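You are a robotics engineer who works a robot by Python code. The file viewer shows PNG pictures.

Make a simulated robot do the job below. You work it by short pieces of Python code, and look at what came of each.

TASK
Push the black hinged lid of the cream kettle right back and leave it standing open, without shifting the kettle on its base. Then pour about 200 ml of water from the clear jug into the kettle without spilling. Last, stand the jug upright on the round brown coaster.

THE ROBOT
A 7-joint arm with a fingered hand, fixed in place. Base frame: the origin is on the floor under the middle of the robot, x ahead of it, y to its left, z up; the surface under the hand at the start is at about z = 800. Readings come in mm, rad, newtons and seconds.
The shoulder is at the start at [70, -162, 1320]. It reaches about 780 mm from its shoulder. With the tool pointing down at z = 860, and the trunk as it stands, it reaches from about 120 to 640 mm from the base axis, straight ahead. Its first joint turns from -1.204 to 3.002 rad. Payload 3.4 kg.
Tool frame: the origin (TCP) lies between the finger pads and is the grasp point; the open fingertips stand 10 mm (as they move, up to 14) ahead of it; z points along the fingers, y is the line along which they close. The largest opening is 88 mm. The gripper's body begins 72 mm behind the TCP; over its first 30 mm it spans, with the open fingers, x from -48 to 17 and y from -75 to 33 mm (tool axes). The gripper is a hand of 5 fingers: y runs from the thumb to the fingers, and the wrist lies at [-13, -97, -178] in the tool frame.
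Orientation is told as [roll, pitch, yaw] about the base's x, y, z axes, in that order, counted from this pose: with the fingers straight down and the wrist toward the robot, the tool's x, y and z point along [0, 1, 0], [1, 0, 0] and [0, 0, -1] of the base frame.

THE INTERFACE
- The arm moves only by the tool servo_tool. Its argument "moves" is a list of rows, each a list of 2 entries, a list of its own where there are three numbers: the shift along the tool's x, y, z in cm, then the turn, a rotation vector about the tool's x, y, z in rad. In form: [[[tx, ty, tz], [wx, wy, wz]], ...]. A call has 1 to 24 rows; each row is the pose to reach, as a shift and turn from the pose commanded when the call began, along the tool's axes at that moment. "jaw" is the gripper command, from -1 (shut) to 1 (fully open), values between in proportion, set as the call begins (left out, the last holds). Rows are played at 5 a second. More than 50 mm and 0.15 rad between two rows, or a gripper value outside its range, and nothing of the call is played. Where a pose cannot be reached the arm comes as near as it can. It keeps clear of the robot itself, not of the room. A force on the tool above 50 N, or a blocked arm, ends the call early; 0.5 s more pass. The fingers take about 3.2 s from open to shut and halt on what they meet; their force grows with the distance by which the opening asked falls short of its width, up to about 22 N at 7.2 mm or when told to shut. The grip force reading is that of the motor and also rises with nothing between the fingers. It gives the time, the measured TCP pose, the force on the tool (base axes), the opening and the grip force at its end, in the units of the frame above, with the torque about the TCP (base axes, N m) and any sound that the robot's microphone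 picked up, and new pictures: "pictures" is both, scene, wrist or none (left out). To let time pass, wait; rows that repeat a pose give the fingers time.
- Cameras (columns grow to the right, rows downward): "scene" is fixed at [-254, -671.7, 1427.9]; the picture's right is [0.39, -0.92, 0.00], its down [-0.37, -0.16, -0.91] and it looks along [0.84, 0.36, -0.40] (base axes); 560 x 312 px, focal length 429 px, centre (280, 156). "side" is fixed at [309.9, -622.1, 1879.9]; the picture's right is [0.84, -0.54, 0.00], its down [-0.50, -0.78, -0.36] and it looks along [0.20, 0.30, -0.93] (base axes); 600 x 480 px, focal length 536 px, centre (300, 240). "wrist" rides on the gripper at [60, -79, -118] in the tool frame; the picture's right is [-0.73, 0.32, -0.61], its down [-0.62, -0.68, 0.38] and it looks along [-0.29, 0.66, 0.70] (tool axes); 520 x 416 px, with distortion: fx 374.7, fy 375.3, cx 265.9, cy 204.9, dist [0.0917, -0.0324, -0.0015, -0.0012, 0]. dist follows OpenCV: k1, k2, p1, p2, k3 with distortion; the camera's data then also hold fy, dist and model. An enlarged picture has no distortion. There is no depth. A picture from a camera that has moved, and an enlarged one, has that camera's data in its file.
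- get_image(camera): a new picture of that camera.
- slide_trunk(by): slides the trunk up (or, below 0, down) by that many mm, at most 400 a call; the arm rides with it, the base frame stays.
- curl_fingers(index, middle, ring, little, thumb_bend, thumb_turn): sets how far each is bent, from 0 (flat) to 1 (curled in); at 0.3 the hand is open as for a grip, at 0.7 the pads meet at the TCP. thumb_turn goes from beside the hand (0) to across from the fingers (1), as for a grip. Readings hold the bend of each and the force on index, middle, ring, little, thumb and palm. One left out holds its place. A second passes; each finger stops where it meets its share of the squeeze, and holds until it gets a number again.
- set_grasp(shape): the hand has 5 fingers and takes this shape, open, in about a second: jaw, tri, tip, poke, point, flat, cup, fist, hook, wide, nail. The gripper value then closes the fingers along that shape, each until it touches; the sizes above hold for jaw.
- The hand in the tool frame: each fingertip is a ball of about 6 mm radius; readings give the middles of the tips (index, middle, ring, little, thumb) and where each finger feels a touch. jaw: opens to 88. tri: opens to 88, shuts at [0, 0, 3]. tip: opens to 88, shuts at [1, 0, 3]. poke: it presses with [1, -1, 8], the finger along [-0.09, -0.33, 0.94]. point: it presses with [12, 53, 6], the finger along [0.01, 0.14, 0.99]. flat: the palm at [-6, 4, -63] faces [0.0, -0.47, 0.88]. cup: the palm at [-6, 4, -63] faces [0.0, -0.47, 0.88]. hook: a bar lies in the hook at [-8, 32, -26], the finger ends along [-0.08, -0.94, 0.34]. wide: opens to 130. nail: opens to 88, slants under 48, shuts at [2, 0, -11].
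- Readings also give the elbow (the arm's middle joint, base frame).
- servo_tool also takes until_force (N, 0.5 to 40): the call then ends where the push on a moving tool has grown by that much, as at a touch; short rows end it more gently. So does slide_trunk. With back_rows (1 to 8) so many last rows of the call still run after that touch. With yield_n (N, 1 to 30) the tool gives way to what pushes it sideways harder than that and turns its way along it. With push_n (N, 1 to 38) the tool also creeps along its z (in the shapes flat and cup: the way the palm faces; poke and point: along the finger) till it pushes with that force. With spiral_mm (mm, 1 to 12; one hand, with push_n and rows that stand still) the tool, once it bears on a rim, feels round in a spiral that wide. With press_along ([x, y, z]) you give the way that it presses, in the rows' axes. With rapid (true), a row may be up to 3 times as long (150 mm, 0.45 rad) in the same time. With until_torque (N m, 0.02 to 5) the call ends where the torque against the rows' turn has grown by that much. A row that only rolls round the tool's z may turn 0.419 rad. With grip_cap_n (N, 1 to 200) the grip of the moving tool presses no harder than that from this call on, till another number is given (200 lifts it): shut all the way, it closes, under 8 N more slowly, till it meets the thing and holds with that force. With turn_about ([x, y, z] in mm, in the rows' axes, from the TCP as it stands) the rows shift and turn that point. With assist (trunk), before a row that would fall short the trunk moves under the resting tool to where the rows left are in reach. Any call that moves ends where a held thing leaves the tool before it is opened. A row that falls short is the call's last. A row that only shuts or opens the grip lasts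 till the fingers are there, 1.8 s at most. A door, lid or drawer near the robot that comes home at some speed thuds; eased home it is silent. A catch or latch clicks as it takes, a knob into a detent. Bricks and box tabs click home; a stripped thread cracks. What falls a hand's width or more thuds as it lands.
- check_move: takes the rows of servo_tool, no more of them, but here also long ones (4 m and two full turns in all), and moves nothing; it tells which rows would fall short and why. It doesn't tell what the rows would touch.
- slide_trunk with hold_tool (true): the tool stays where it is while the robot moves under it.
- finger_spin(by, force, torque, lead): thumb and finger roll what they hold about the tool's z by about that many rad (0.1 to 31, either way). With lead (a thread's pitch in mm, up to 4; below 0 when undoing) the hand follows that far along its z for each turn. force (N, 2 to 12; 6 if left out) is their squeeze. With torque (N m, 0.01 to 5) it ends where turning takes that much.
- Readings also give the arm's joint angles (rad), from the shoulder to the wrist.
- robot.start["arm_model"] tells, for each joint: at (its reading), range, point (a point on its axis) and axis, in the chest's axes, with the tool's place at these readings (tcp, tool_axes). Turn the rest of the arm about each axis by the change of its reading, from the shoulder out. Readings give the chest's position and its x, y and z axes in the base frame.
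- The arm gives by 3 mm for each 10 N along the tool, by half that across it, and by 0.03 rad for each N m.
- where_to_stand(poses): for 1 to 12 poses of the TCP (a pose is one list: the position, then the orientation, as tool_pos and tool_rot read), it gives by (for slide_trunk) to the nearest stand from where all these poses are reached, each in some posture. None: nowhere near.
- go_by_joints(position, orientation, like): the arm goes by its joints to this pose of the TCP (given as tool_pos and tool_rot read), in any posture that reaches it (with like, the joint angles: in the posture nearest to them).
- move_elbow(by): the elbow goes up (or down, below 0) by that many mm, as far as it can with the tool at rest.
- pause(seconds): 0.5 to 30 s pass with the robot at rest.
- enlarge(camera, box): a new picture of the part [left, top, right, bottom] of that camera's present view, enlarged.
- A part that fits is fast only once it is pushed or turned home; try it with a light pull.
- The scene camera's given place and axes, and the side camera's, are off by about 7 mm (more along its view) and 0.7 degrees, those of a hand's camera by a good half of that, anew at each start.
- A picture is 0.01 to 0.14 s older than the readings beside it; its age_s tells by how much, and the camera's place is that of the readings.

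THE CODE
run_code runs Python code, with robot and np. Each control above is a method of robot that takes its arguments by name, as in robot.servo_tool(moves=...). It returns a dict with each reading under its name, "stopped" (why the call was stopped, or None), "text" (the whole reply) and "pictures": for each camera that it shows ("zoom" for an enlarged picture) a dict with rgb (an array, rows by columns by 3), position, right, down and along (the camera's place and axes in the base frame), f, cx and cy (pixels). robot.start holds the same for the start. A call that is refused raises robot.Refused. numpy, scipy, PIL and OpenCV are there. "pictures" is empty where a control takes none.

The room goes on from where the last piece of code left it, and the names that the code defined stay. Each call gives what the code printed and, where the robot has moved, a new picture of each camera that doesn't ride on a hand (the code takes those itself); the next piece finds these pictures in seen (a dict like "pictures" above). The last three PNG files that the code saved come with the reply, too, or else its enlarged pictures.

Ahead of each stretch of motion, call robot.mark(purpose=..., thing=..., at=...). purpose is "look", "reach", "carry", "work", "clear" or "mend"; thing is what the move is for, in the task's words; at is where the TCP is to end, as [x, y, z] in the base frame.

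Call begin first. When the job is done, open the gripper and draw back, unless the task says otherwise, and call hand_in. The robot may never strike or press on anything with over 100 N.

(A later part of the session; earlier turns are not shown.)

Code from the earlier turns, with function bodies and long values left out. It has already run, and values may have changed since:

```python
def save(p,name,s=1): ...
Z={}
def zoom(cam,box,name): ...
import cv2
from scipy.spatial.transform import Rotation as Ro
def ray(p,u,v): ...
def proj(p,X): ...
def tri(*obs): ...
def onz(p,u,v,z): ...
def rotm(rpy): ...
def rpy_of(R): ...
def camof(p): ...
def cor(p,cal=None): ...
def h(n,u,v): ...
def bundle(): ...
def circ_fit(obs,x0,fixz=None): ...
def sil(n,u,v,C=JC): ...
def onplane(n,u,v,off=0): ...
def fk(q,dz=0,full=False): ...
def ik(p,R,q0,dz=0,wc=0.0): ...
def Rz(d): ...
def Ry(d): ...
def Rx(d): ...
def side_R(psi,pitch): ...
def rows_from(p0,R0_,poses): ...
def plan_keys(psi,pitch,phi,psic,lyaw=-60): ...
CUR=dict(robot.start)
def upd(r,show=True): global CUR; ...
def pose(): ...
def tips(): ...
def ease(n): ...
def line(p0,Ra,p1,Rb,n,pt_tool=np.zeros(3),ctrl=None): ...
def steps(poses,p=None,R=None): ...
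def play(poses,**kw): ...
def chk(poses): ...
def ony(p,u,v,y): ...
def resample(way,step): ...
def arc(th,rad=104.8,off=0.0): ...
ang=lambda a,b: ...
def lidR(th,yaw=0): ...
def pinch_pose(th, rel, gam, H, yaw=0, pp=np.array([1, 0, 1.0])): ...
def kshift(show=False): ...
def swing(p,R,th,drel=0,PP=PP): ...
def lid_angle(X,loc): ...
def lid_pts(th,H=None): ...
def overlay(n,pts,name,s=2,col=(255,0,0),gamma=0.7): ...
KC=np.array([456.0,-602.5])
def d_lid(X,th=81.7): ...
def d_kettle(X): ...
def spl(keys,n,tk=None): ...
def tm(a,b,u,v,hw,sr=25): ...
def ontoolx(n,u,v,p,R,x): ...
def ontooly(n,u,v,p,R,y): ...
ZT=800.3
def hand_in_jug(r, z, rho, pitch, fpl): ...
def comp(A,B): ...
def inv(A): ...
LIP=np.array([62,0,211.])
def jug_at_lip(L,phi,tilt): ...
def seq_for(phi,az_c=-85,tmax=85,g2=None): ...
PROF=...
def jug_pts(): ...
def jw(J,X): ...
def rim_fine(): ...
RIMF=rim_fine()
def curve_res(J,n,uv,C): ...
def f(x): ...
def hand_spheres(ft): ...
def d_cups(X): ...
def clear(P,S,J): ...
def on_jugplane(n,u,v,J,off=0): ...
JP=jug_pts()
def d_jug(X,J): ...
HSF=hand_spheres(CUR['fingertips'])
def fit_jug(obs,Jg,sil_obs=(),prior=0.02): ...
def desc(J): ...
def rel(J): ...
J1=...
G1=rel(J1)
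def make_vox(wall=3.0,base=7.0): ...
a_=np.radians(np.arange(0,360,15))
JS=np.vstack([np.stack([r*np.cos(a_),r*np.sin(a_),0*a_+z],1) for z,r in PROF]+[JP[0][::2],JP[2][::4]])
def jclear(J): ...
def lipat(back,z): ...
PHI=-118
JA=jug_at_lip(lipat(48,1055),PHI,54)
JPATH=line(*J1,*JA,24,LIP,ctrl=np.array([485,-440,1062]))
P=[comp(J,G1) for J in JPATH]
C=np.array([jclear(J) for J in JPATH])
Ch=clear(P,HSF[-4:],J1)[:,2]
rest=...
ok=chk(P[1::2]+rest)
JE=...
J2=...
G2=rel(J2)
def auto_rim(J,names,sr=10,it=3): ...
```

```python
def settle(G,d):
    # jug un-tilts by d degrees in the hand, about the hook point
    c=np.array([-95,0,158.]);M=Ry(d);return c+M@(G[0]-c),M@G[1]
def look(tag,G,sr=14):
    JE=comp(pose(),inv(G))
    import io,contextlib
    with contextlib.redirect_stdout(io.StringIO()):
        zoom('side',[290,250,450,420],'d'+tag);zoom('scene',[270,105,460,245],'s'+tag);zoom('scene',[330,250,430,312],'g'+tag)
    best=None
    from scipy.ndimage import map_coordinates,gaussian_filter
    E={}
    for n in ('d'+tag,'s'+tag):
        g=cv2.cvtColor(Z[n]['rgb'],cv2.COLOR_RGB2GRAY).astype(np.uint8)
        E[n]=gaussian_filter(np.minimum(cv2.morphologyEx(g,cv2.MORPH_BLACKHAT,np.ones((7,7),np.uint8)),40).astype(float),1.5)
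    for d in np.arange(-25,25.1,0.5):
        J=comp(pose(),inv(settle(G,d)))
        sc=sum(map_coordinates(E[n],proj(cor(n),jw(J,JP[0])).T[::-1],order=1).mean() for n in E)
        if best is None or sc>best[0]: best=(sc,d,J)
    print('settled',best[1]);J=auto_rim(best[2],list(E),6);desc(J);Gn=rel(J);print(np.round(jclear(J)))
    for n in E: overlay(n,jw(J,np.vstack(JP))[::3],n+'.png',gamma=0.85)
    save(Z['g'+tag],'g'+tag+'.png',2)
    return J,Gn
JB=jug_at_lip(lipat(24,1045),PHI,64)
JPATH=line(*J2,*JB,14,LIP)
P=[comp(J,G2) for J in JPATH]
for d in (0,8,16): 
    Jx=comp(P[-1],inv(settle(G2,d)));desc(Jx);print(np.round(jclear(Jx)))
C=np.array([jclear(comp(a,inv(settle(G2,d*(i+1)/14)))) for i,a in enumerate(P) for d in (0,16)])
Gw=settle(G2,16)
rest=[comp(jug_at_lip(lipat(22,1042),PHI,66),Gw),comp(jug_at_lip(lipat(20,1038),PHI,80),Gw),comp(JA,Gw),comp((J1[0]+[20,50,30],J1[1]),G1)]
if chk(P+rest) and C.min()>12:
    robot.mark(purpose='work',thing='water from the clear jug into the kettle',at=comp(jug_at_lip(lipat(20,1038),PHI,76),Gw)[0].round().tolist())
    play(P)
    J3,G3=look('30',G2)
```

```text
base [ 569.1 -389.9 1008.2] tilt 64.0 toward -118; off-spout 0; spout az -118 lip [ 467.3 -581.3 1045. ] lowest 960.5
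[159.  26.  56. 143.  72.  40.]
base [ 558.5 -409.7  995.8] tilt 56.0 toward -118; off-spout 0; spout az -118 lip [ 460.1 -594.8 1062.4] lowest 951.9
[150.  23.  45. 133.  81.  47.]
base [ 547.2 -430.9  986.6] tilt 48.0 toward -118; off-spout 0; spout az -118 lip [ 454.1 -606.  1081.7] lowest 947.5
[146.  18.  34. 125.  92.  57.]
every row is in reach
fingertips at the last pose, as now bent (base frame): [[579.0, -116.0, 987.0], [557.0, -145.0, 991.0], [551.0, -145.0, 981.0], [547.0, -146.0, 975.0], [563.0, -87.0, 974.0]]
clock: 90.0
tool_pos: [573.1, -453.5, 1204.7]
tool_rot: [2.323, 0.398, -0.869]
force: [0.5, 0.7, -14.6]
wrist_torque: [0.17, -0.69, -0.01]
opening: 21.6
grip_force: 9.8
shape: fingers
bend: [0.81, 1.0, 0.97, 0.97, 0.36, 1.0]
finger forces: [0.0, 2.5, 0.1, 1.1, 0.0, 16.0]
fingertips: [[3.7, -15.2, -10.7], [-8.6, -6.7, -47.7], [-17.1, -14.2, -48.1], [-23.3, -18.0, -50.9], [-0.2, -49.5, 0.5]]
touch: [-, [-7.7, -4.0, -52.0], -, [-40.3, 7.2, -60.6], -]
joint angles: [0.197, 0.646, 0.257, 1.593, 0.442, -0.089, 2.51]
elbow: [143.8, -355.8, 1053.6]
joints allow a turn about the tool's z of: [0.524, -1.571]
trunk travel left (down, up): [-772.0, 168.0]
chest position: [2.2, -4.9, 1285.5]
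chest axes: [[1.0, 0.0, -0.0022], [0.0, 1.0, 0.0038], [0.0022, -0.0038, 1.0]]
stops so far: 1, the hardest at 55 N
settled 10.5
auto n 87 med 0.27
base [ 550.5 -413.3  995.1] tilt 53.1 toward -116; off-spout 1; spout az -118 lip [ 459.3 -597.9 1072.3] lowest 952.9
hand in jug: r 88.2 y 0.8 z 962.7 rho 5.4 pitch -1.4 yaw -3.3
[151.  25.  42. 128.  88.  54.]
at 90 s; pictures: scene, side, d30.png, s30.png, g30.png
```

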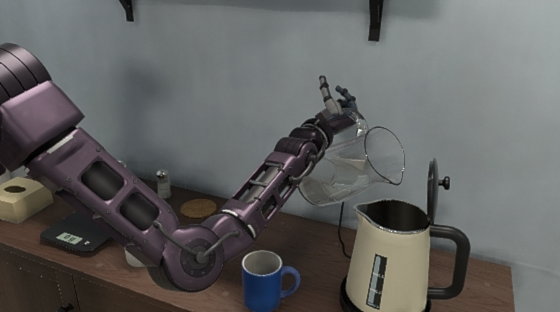

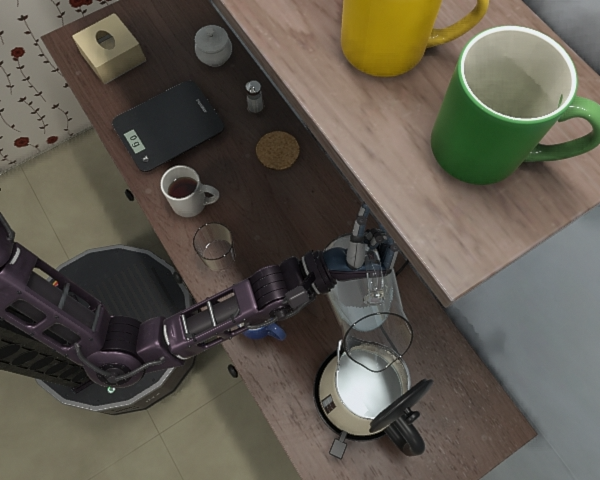

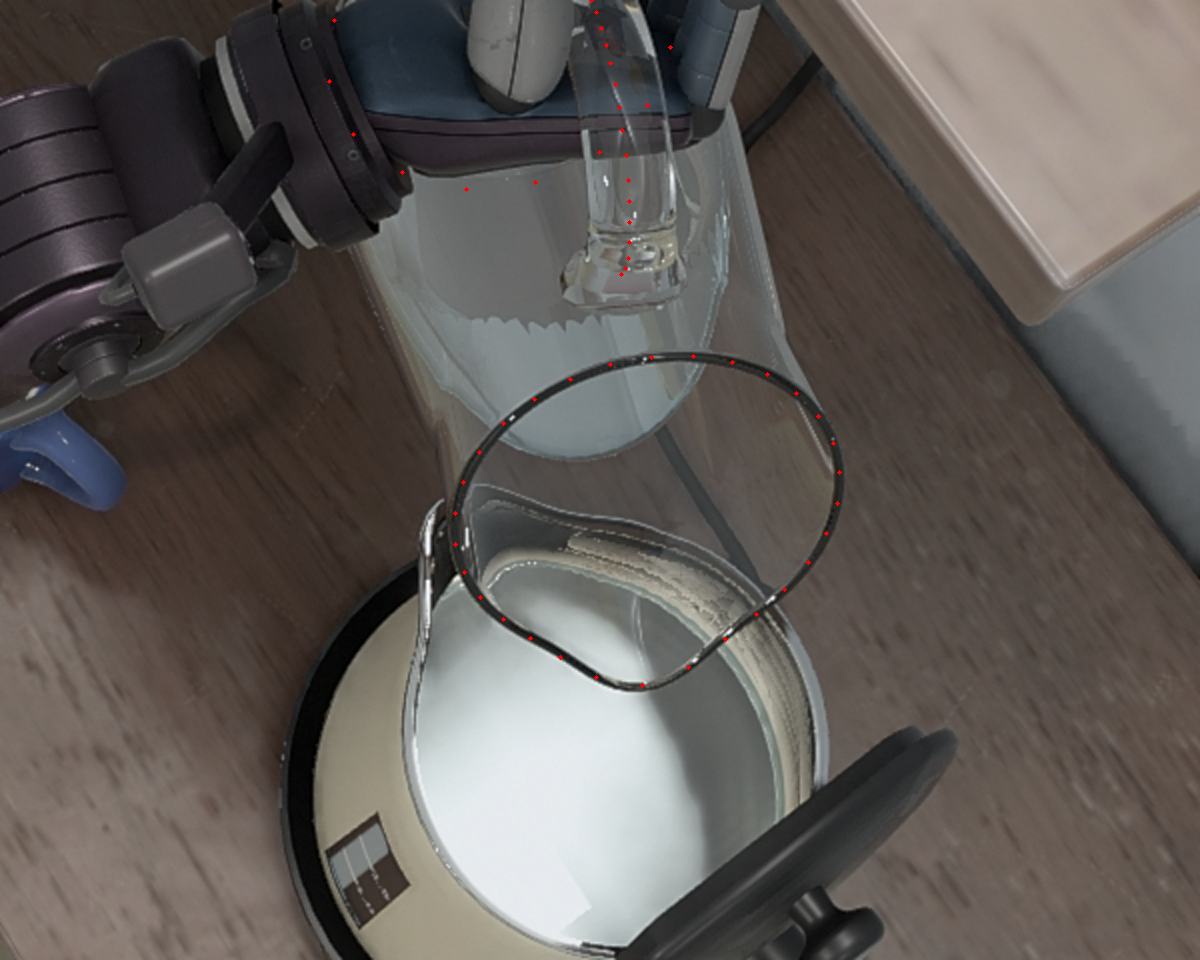

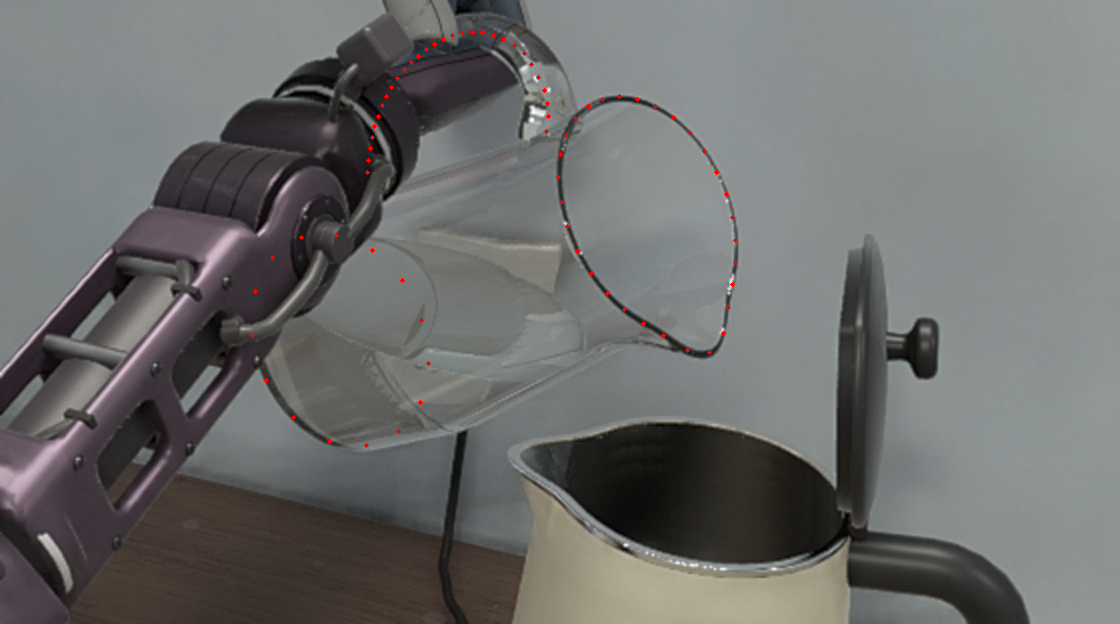

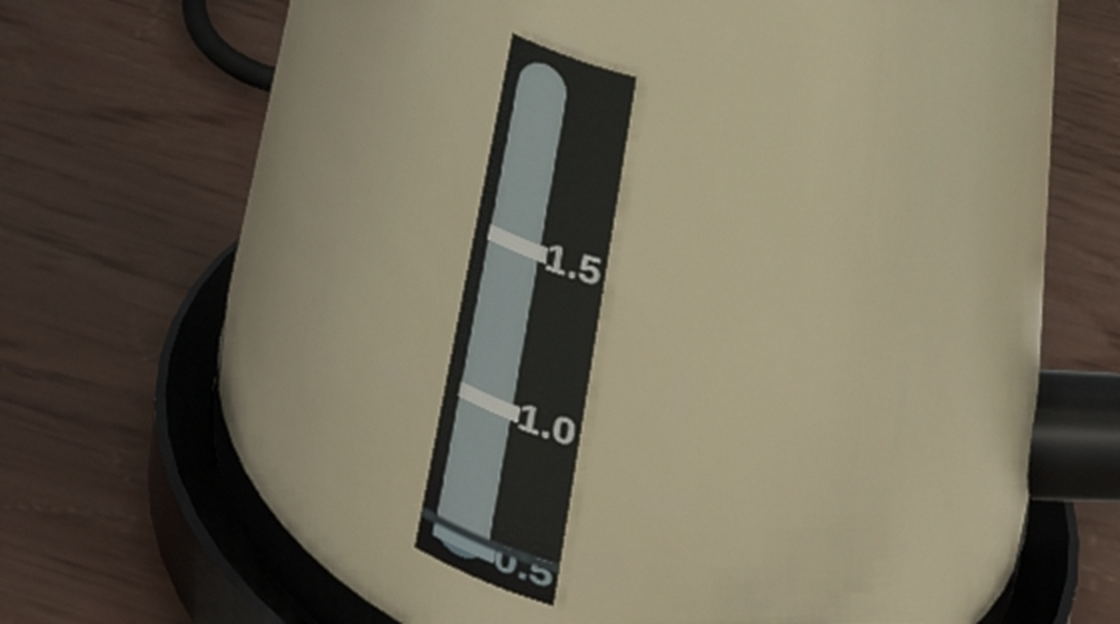

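```python
from scipy.ndimage import map_coordinates
def gprof(pic):
    g=pic['rgb'].astype(float);v=np.arange(200,562,.5);u=517+(v-244)*(489-517)/(401-244)
    return v,np.mean([np.stack([map_coordinates(g[...,c],[(v+o*.42-.5)/2,(u+o-.5)/2],order=1) for c in range(3)],1) for o in np.arange(-14,14.1,2)],0)
v,pr=gprof(Z['g30'])
for a,b in [(228,260),(386,418),(516,562)]:
    m=(v>=a)&(v<b);print([(int(x),int(y[0])) for x,y in zip(v[m][::4],pr[m][::4])])
JB=jug_at_lip(lipat(26,1042),PHI,66)
JPATH=line(*J3,*JB,11,LIP)
P=[comp(J,G3) for J in JPATH]
C=np.array([jclear(comp(a,inv(settle(G3,d*(i+1)/11)))) for i,a in enumerate(P) for d in (0,10)]);print(C.min(0).round())
Gw=settle(G3,13)
rest=[comp(jug_at_lip(lipat(22,1042),PHI,66),Gw),comp(jug_at_lip(lipat(20,1038),PHI,80),Gw),comp(JA,Gw),comp((J1[0]+[20,50,30],J1[1]),G1)]
if chk(P+rest) and C.min()>12:
    play(P+[P[-1]]*3)
    J4,G4=look('31',G3)
```

```text
[(228, 122), (230, 123), (232, 122), (234, 123), (236, 141), (238, 160), (240, 163), (242, 163), (244, 164), (246, 163), (248, 164), (250, 161), (252, 138), (254, 124), (256, 123), (258, 123)]
[(386, 122), (388, 122), (390, 123), (392, 123), (394, 133), (396, 157), (398, 163), (400, 163), (402, 164), (404, 163), (406, 163), (408, 161), (410, 140), (412, 123), (414, 121), (416, 122)]
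[(516, 121), (518, 121), (520, 120), (522, 120), (524, 121), (526, 121), (528, 105), (530, 73), (532, 49), (534, 47), (536, 67), (538, 100), (540, 118), (542, 120), (544, 119), (546, 119), (548, 114), (550, 94), (552, 82), (554, 69), (556, 41), (558, 22), (560, 21)]
[151.  22.  41. 127.  70.  41.]
every row is in reach
fingertips at the last pose, as now bent (base frame): [[582.0, -117.0, 984.0], [561.0, -150.0, 988.0], [555.0, -149.0, 979.0], [549.0, -150.0, 974.0], [566.0, -88.0, 971.0]]
clock: 92.9
tool_pos: [566.6, -465.8, 1209.9]
tool_rot: [2.559, 0.467, -0.791]
force: [-0.6, -0.7, -14.4]
mean force: [0.02, 0.19, -14.17]
wrist_torque: [-0.21, -0.52, 0.04]
opening: 21.6
grip_force: 10.4
shape: fingers
bend: [0.81, 1.0, 0.97, 0.97, 0.36, 1.0]
finger forces: [0.1, 2.5, 0.1, 1.4, 0.0, 16.5]
fingertips: [[3.7, -15.2, -10.7], [-8.6, -6.7, -47.7], [-17.1, -14.2, -48.1], [-23.3, -18.0, -50.9], [-0.2, -49.5, 0.5]]
touch: [-, [-8.5, -5.6, -52.8], -, [-40.5, 6.9, -60.5], -]
joint angles: [0.237, 0.529, 0.339, 1.587, 0.482, -0.073, 2.543]
elbow: [156.6, -326.6, 1038.1]
joints allow a turn about the tool's z of: [0.524, -1.571]
trunk travel left (down, up): [-772.0, 168.0]
chest position: [2.3, -4.8, 1285.5]
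chest axes: [[1.0, 0.0, -0.0022], [0.0, 1.0, 0.0037], [0.0022, -0.0037, 1.0]]
stops so far: 1, the hardest at 55 N
settled 1.5
auto n 88 med 0.27
base [ 563.5 -389.6 1009.1] tilt 64.5 toward -118; off-spout 1; spout az -120 lip [ 462.2 -581.6 1044. ] lowest 961.1
hand in jug: r 88.4 y 2.3 z 960.2 rho 3.9 pitch -1.3 yaw -2.8
[160.  24.  56. 139.  77.  45.]
at 93 s; pictures: scene, side, d31.png, s31.png, g31.png
```

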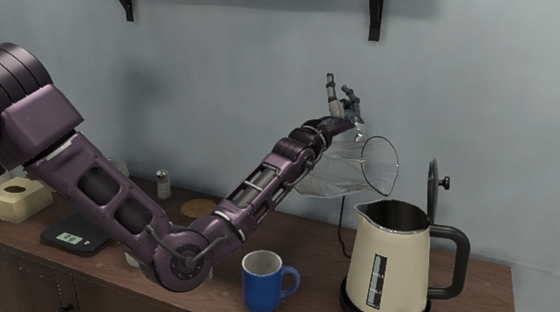

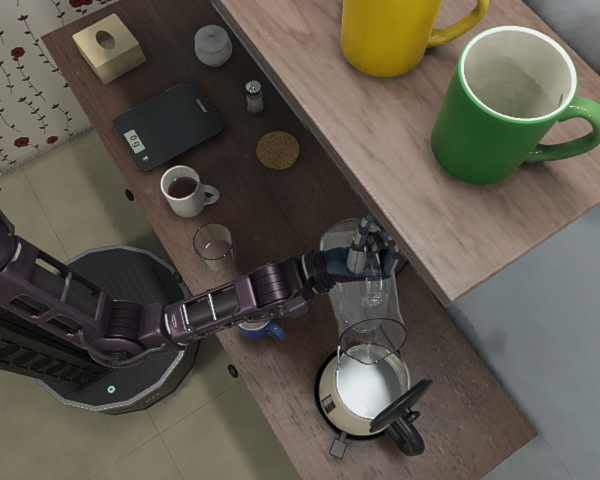

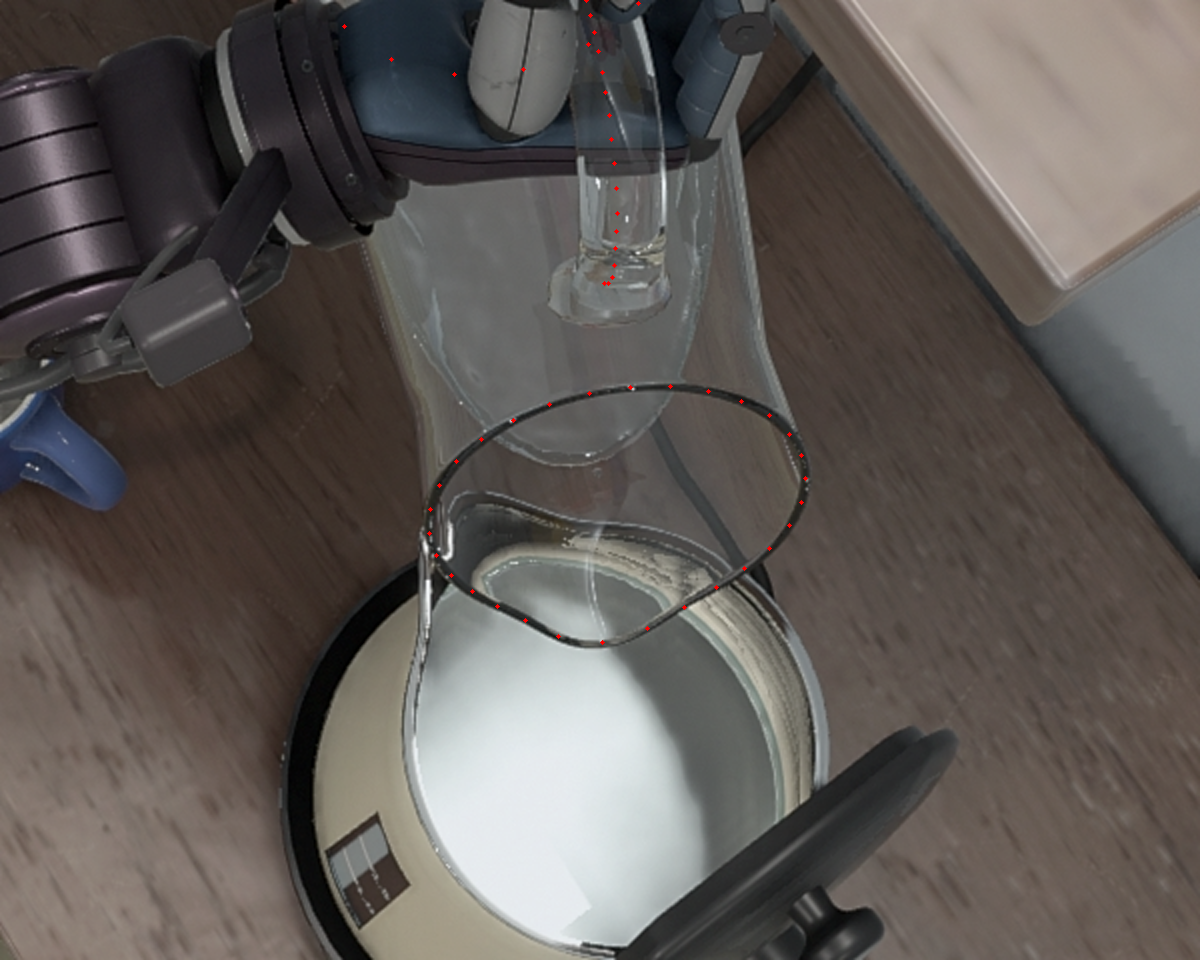

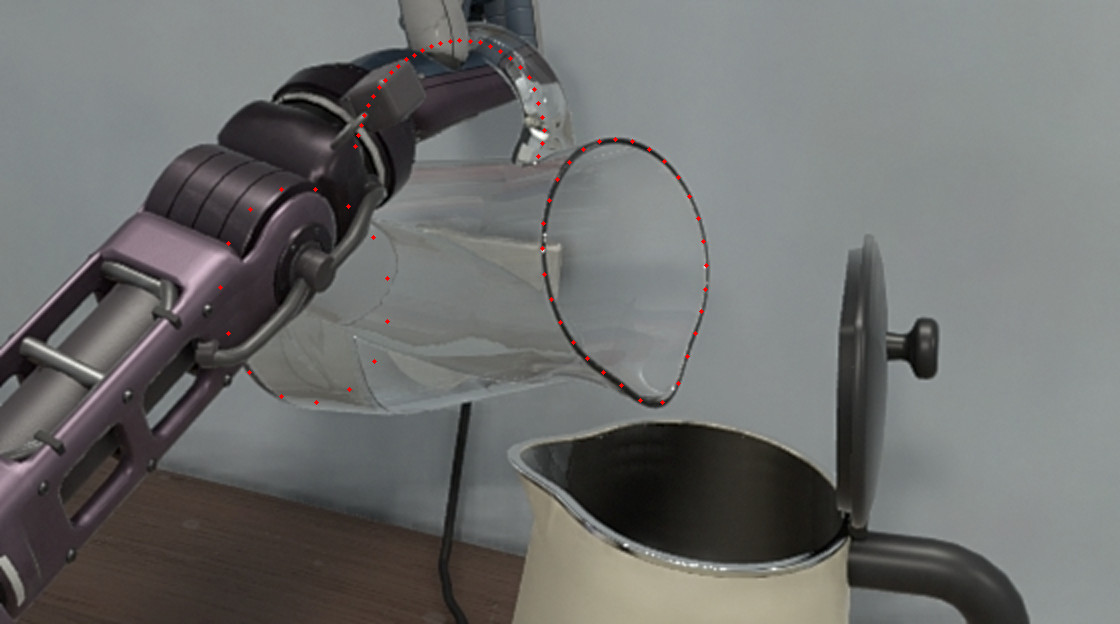

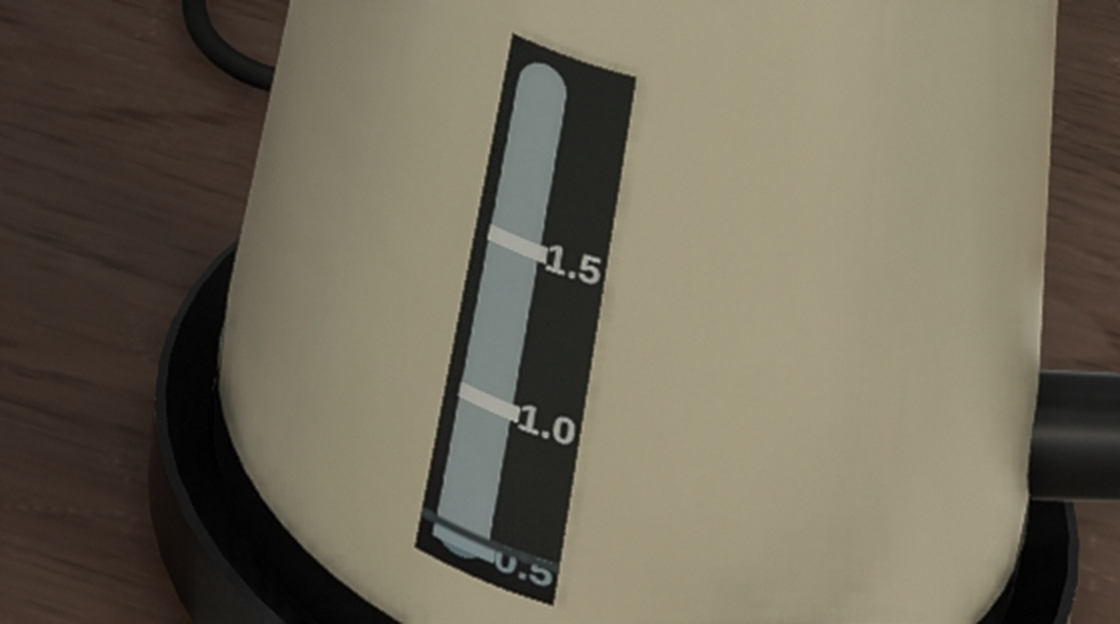

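```python
GQ=np.polyfit([543,402.5,244],[500,1000,1500],2)
def gauge(pic=None):
    if pic is None: pic=robot.enlarge(camera='scene',box=[330,250,430,312])['pictures']['zoom']
    v,pr=gprof(pic);r=pr[:,0];ref=np.median(r[(v>280)&(v<370)])
    i=np.where((v>270)&(r<0.68*ref))[0][0];v0=v[i-1]+.5*(r[i-1]-0.68*ref)/(r[i-1]-r[i])
    return float(np.polyval(GQ,v0+3.6))
V0=gauge(Z['g31']);print(V0,gauge(Z['g30']),gauge(Z['sg20']))
def tilt_by(J,d,dl=(0,0,0)):
    ax=np.cross([0,0,1.],J[1][:,2]);ax/=np.linalg.norm(ax)
    R=Ro.from_rotvec(np.radians(d)*ax).as_matrix()@J[1];return jw(J,LIP)+dl-R@LIP,R
JB=tilt_by(J4,7.5,lipat(15,1037)-jw(J4,LIP))
P=[comp(J,G4) for J in line(*J4,*JB,9,LIP)]
print(np.round(jclear(JB)))
play(P+[P[-1]]*2,pictures='scene');print('poured',gauge()-V0)
zoom('scene',[340,160,440,216],'st32');save(Z['st32'],'st32.png',2)
J5,G5=look('32',G4);print('poured',gauge(Z['g32'])-V0)
```

```text
537.0048754328152 537.1870351311438 536.9703611342536
[179.  22.  44. 154.  76.  48.]
clock: 95.7
tool_pos: [558.6, -496.0, 1222.0]
tool_rot: [2.702, 0.501, -0.729]
force: [-0.3, -0.7, -14.4]
mean force: [0.26, 0.33, -13.59]
wrist_torque: [-0.43, -0.4, 0.02]
opening: 21.6
grip_force: 10.9
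shape: fingers
bend: [0.81, 1.0, 0.97, 0.97, 0.36, 1.0]
finger forces: [0.1, 3.2, 0.0, 1.4, 0.0, 16.2]
fingertips: [[3.7, -15.2, -10.7], [-8.6, -6.7, -47.7], [-17.1, -14.2, -48.1], [-23.3, -18.0, -50.9], [-0.2, -49.5, 0.5]]
touch: [-, [-7.8, -5.3, -52.3], -, [-39.8, 7.4, -60.4], -]
joint angles: [0.258, 0.541, 0.382, 1.557, 0.555, -0.066, 2.594]
elbow: [160.4, -327.1, 1043.0]
joints allow a turn about the tool's z of: [0.524, -1.571]
trunk travel left (down, up): [-772.0, 168.0]
chest position: [2.3, -4.9, 1285.5]
chest axes: [[1.0, 0.0, -0.0023], [0.0, 1.0, 0.0038], [0.0023, -0.0038, 1.0]]
stops so far: 1, the hardest at 55 N
poured 8.62009052079702
st32 (312, 560, 3) {'position': array([-254. , -671.7, 1427.9]), 'right': array([ 0.3907, -0.9205,  0.    ]), 'down': array([-0.3717, -0.1578, -0.9148]), 'along': array([ 0.8421,  0.3574, -0.4038]), 'f': 2388.0, 'cx': -332.9, 'cy': -22.3, 'age_s': 0.031}
settled -0.5
auto n 85 med 0.25
base [ 566.5 -397.5 1029.1] tilt 71.0 toward -118; off-spout 2; spout az -123 lip [ 461.3 -590.3 1039.4] lowest 978.6
hand in jug: r 88.1 y 3.0 z 961.6 rho 2.8 pitch -1.0 yaw -1.9
[177.  22.  43. 154.  75.  47.]
poured 8.679522599660459
at 98 s; pictures: scene, side, d32.png, s32.png, g32.png
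```

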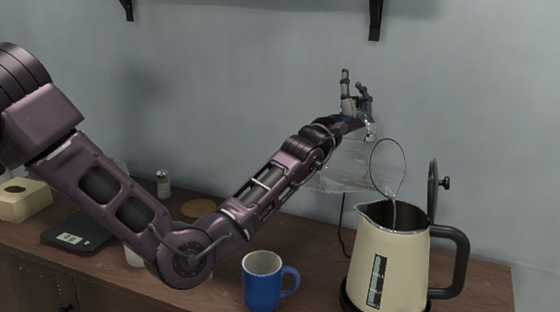

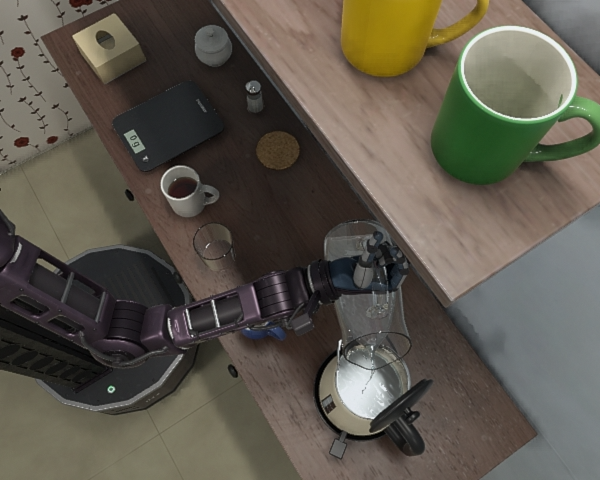

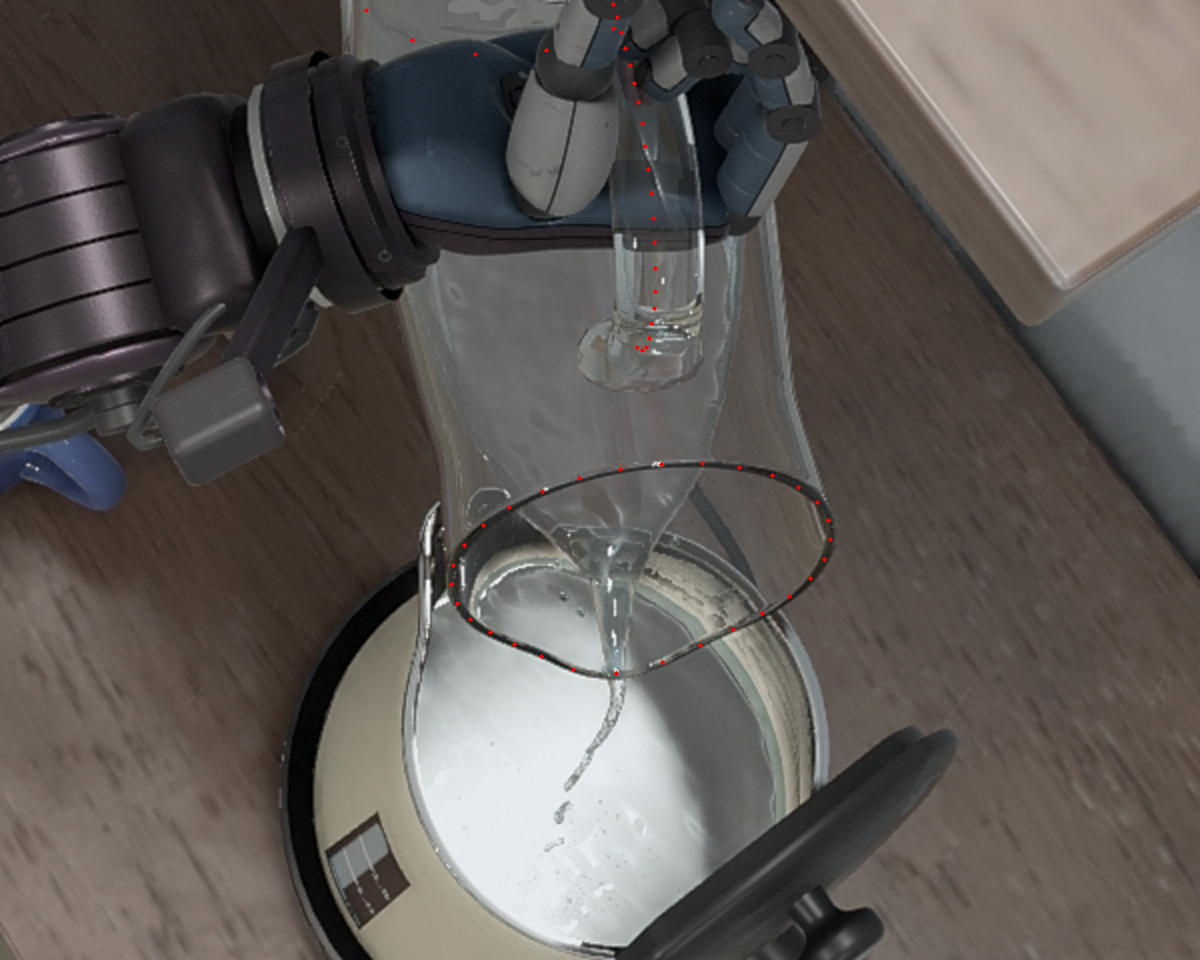

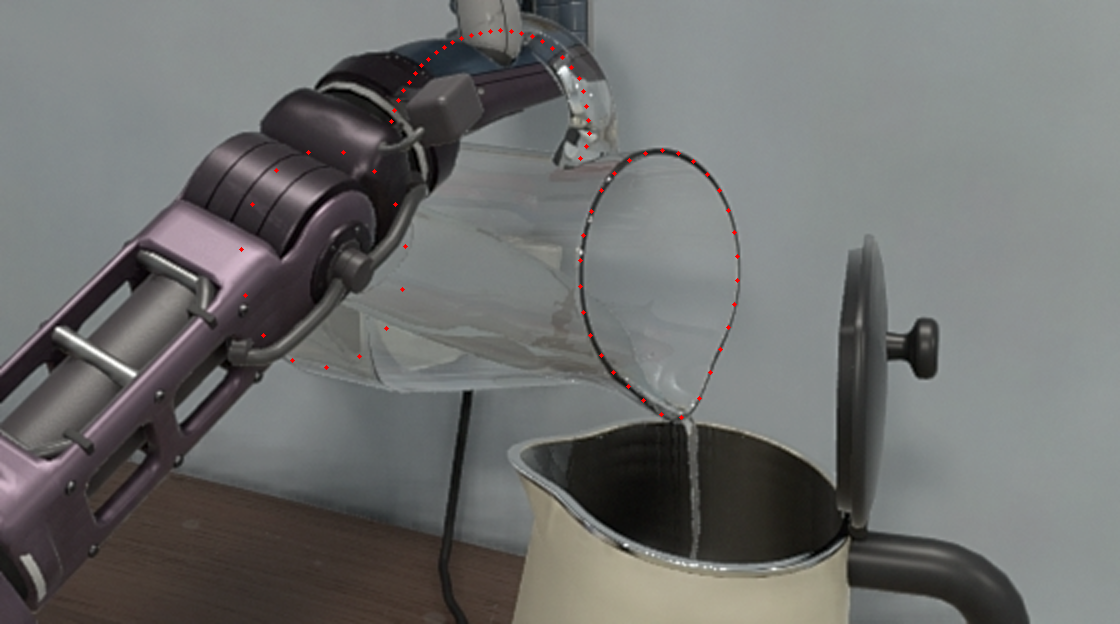

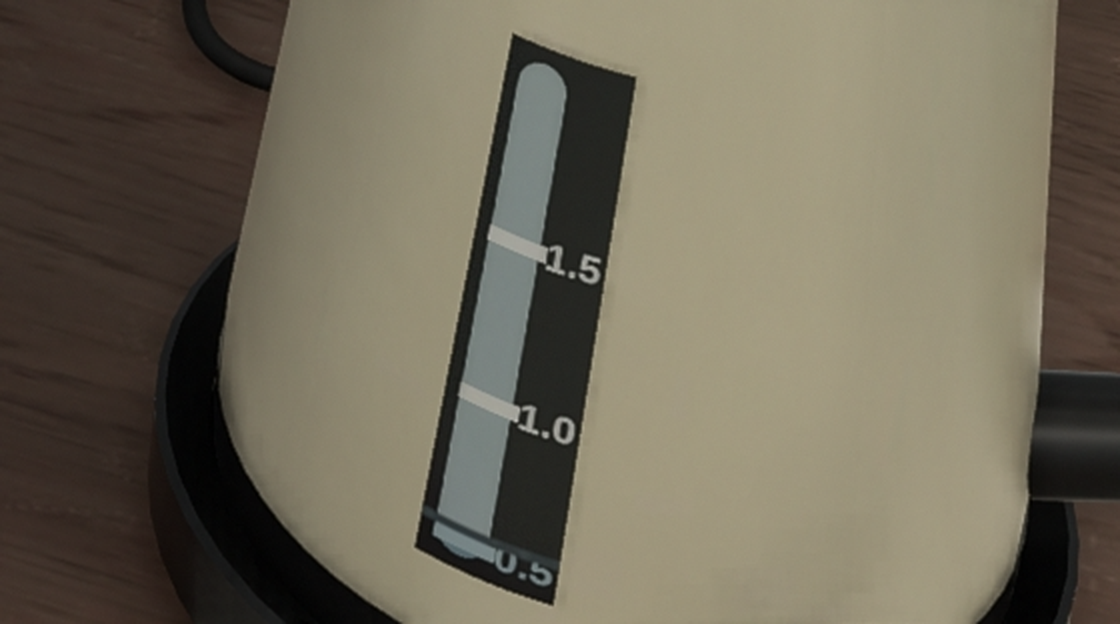

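```python
def jug_now(G): return comp(pose(),inv(G))
log=[];Vp,tp=8.7,CUR['clock'];q=10;tot=0;V=Vp
for k in range(30):
    rem=198-V
    if k>0 and rem<=q*0.75+2: break
    qd=np.clip(rem/3.0,9,32)
    d=1.8 if k==0 else float(np.clip(0.03*min(q,qd)+0.05*(qd-q),0,1.8))
    if tot+d>10.5: d=0
    J=jug_now(G5)
    if d>0.25:
        p,R=pose();r=robot.servo_tool(moves=rows_from(p,R,[comp(tilt_by(J,d*s),G5) for s in (1/3,2/3,1)]));tot+=d
    else:
        d=0;r=robot.pause(seconds=0.5)
    upd(r,False)
    V=gauge()-V0;q=(V-Vp)/(r['clock']-tp);Vp,tp=V,r['clock']
    log.append((r['clock'],round(d,2),round(tot,1),round(V),round(q),r['force'][2],r['stopped']))
    if r['stopped']: break
J=jug_now(G5)
p,R=pose()
r=robot.servo_tool(moves=rows_from(p,R,[comp(tilt_by(J,-d,(0,0,0.9*d)),G5) for d in (2,5,8.5,12,15,17,18,18,18,18,18)]));upd(r)
for l in log: print(l)
print('poured',gauge()-V0)
J6,G6=look('33',G5)
```

```text
clock: 115.5
tool_pos: [572.3, -466.0, 1210.4]
tool_rot: [2.504, 0.446, -0.816]
force: [-0.5, 0.1, -11.9]
mean force: [0.05, 0.02, -12.04]
wrist_torque: [-0.13, -0.54, 0.02]
opening: 21.6
grip_force: 8.6
shape: fingers
bend: [0.81, 1.0, 0.97, 0.97, 0.36, 1.0]
finger forces: [0.0, 2.7, 0.1, 1.3, 0.1, 13.3]
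fingertips: [[3.7, -15.2, -10.7], [-8.6, -6.7, -47.7], [-17.1, -14.2, -48.1], [-23.3, -18.0, -50.9], [-0.2, -49.5, 0.5]]
touch: [-, [-8.7, -5.2, -52.4], -, [-39.6, 7.5, -61.1], -]
joint angles: [0.25, 0.557, 0.311, 1.559, 0.51, -0.065, 2.491]
elbow: [160.6, -331.4, 1042.7]
joints allow a turn about the tool's z of: [0.524, -1.571]
trunk travel left (down, up): [-772.0, 168.0]
chest position: [1.9, -4.6, 1285.5]
chest axes: [[1.0, 0.0, -0.0019], [0.0, 1.0, 0.0036], [0.0019, -0.0036, 1.0]]
stops so far: 1, the hardest at 55 N
(102.9, 1.8, 1.8, 44, 5, -13.9, None)
(104.2, 1.5, 3.3, 63, 14, -13.3, None)
(105.5, 1.31, 4.6, 93, 23, -13.4, None)
(107.0, 1.14, 5.8, 123, 20, -13.3, None)
(108.4, 0.85, 6.6, 153, 21, -12.6, None)
(109.4, 0, 6.6, 168, 15, -12.4, None)
(110.3, 0, 6.6, 179, 13, -11.5, None)
(111.3, 0, 6.6, 179, 0, -12.3, None)
(112.4, 0.45, 7.1, 194, 13, -12.7, None)
poured 193.6682242875479
settled -1.0
auto n 88 med 0.26
base [ 565.5 -400.2 1004.2] tilt 60.6 toward -119; off-spout 1; spout az -122 lip [ 460.  -586.7 1053.8] lowest 958.0
hand in jug: r 87.9 y 2.9 z 962.3 rho 3.1 pitch -0.1 yaw -1.5
[156.  26.  50. 141.  75.  42.]
at 115 s; pictures: scene, side, d33.png, s33.png, g33.png
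```

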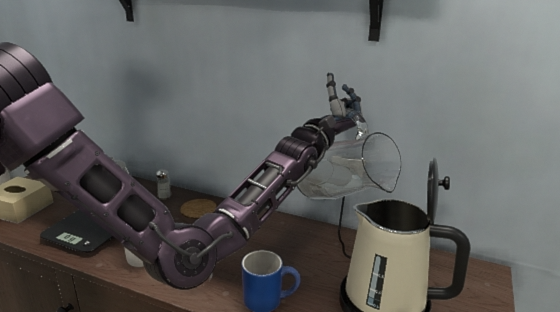

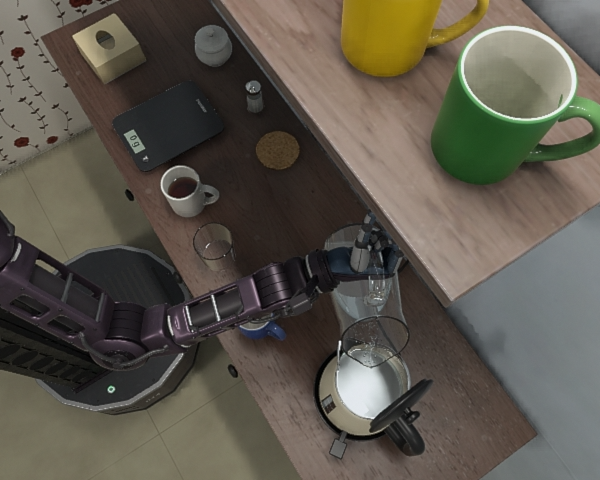

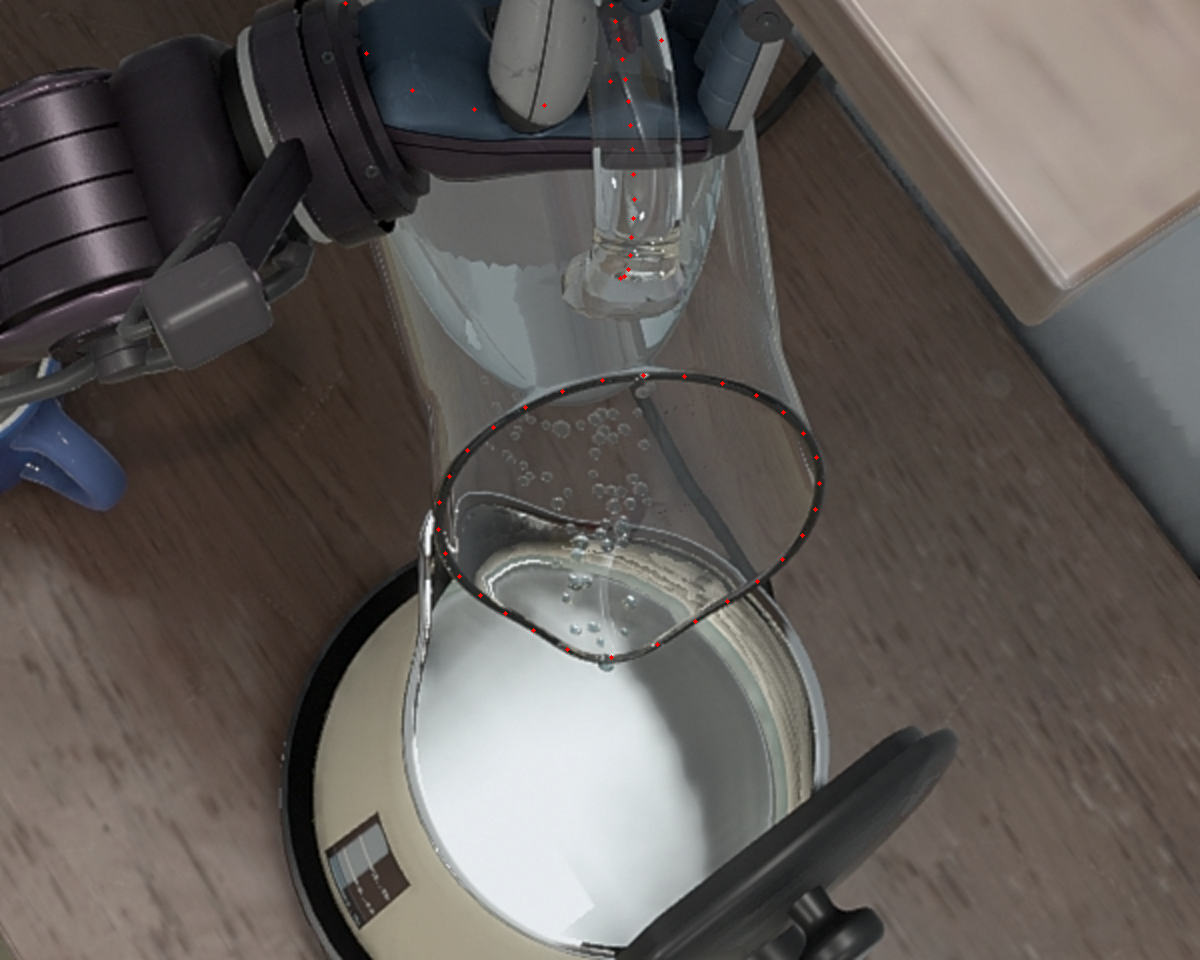

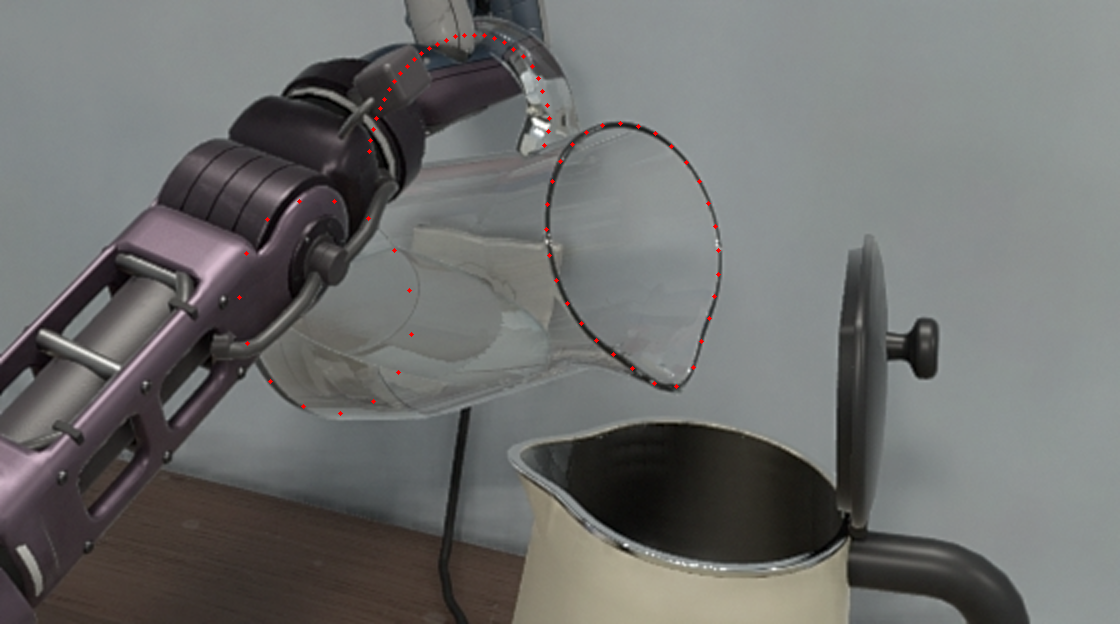

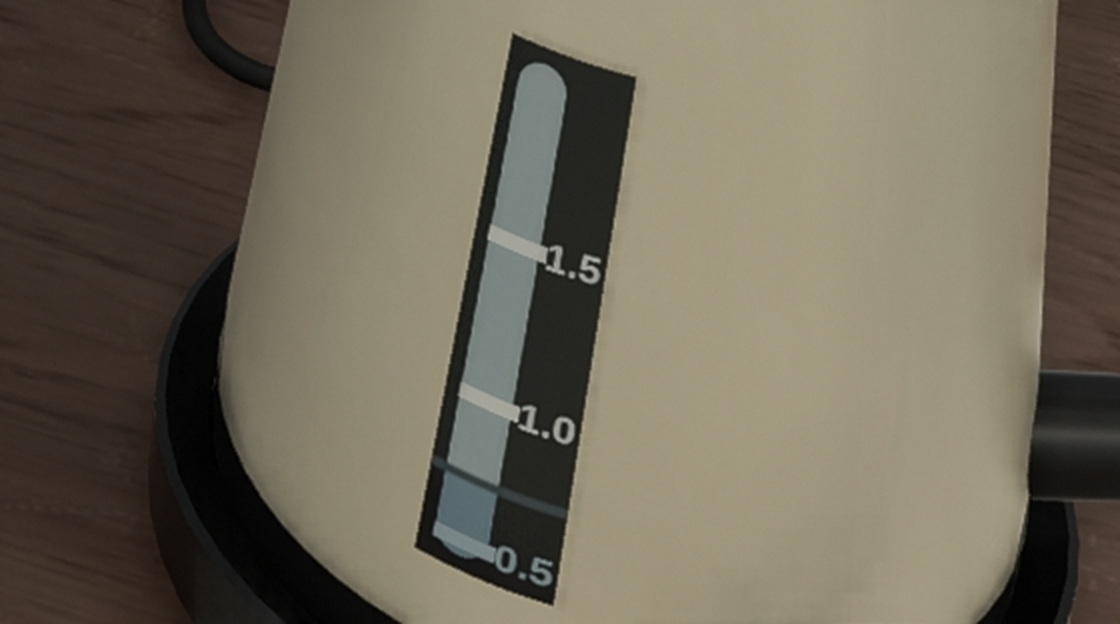

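```python
CO=np.array([609.3,-56.6]);ZC=805.0;AZC=-72
Gm=settle(G6,-15);print('mid');_=rel(comp(pose(),inv(Gm)))
Jend=(np.r_[CO+[-6,0],ZC+35],Rz(AZC))
p,R=pose()
k1=comp(jug_at_lip([487,-470,1078],-113,38),settle(G6,-4))
k2=comp((np.array([545,-240,862.]),Rz(-97)@Ry(12)),settle(G6,-11))
P=spl([(p,R),k1,k2,comp(Jend,Gm)],24);print(steps(P))
C=np.array([jclear(comp(a,inv(settle(G6,d*min(1,i/10))))) for i,a in enumerate(P) for d in (0,-12,-25)]);print(C.min(0).round())
HSC=np.vstack([HSF[36:],[[-15,10,-25,25],[0,-15,-10,10]]])
Ch=clear(P,HSC,J1)[:,2];print(Ch.min(),max((HSC[:,:3]@B.T+a)[:,0].max() for a,B in P))
JCo=(np.r_[CO,ZC],Rz(AZC))
rest=[comp(JCo,Gm),comp(JCo,hand_in_jug(73,956,1,9,-20)),comp(JCo,hand_in_jug(62,956,1,9,100))]
t=robot.check_move(moves=rows_from(p,R,P[1::2]+rest))['text'];print(t)
if t.startswith('every') and chk(P) and C.min()>10 and Ch.min()>15:
    robot.mark(purpose='carry',thing='clear jug to the round brown coaster',at=rest[0][0].round().tolist())
    play(P)
    JE=jug_now(Gm);desc(JE)
    T=np.array(CUR['wrist_torque']);print('CoM xy',pose()[0][:2]+1000*np.array([T[1],-T[0]])/12.15)
    zoom('side',[200,50,340,200],'d34')
    zoom('scene',[130,110,270,230],'s34')
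    for n in ['s34','d34']: overlay(n,jw(JE,np.vstack(JP))[::3],n+'.png')
```

```text
mid
hand in jug: r 89.2 y 2.9 z 964.0 rho 18.1 pitch -0.4 yaw -1.4
(np.float64(37.486278550779616), 0.11908544618232149)
[13. 27. 52. 35. 20. 41.]
53.61384667502193 597.3280510781402
every row is in reach
fingertips at the last pose, as now bent (base frame): [[459.0, 26.0, 970.0], [459.0, -12.0, 961.0], [451.0, -12.0, 953.0], [445.0, -14.0, 948.0], [427.0, 44.0, 970.0]]
every row is in reach
fingertips at the last pose, as now bent (base frame): [[574.0, 88.0, 976.0], [575.0, 49.0, 976.0], [569.0, 47.0, 967.0], [565.0, 43.0, 961.0], [543.0, 105.0, 964.0]]
clock: 120.9
tool_pos: [589.3, 96.6, 971.7]
tool_rot: [1.339, -0.125, -0.183]
force: [0.7, 0.1, -11.5]
wrist_torque: [1.74, 0.07, 0.0]
opening: 21.6
grip_force: 22.2
shape: fingers
bend: [0.81, 0.98, 0.95, 0.96, 0.36, 1.0]
finger forces: [0.0, 12.2, 0.0, 1.0, 0.3, 30.8]
fingertips: [[3.7, -15.2, -10.7], [-7.6, -8.5, -44.6], [-16.8, -15.0, -44.8], [-21.9, -20.0, -49.8], [-0.2, -49.5, 0.5]]
touch: [-, [-8.1, -6.8, -47.3], -, [-30.0, -7.6, -43.8], -]
joint angles: [0.579, 0.241, -0.92, 1.243, 0.194, -0.009, 1.726]
elbow: [252.1, -213.1, 1039.4]
joints allow a turn about the tool's z of: [2.269, -0.873]
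trunk travel left (down, up): [-772.0, 168.0]
chest position: [3.5, -0.5, 1283.6]
chest axes: [[1.0, 0.0, -0.0025], [0.0, 1.0, 0.0013], [0.0025, -0.0013, 1.0]]
stops so far: 1, the hardest at 55 N
base [600.2 -49.3 830.6] tilt 3.0 toward -68; off-spout 3; spout az -72 lip [ 623.5 -118.5 1038. ] lowest 829.2
CoM xy [595.0613 -46.6099]
d34 (480, 600, 3) {'position': array([ 309.9, -622.1, 1879.9]), 'right': array([ 0.8407, -0.5414,  0.    ]), 'down': array([-0.5046, -0.7836, -0.3623]), 'along': array([ 0.1962,  0.3046, -0.9321]), 'f': 1714.6, 'cx': 396.0, 'cy': 608.0, 'age_s': 0.039}
s34 (312, 560, 3) {'position': array([-254. , -671.7, 1427.9]), 'right': array([ 0.3907, -0.9205,  0.    ]), 'down': array([-0.3717, -0.1578, -0.9148]), 'along': array([ 0.8421,  0.3574, -0.4038]), 'f': 1114.4, 'cx': 488.0, 'cy': 119.6, 'age_s': 0.023}
at 121 s; pictures: scene, side, s34.png, d34.png
```

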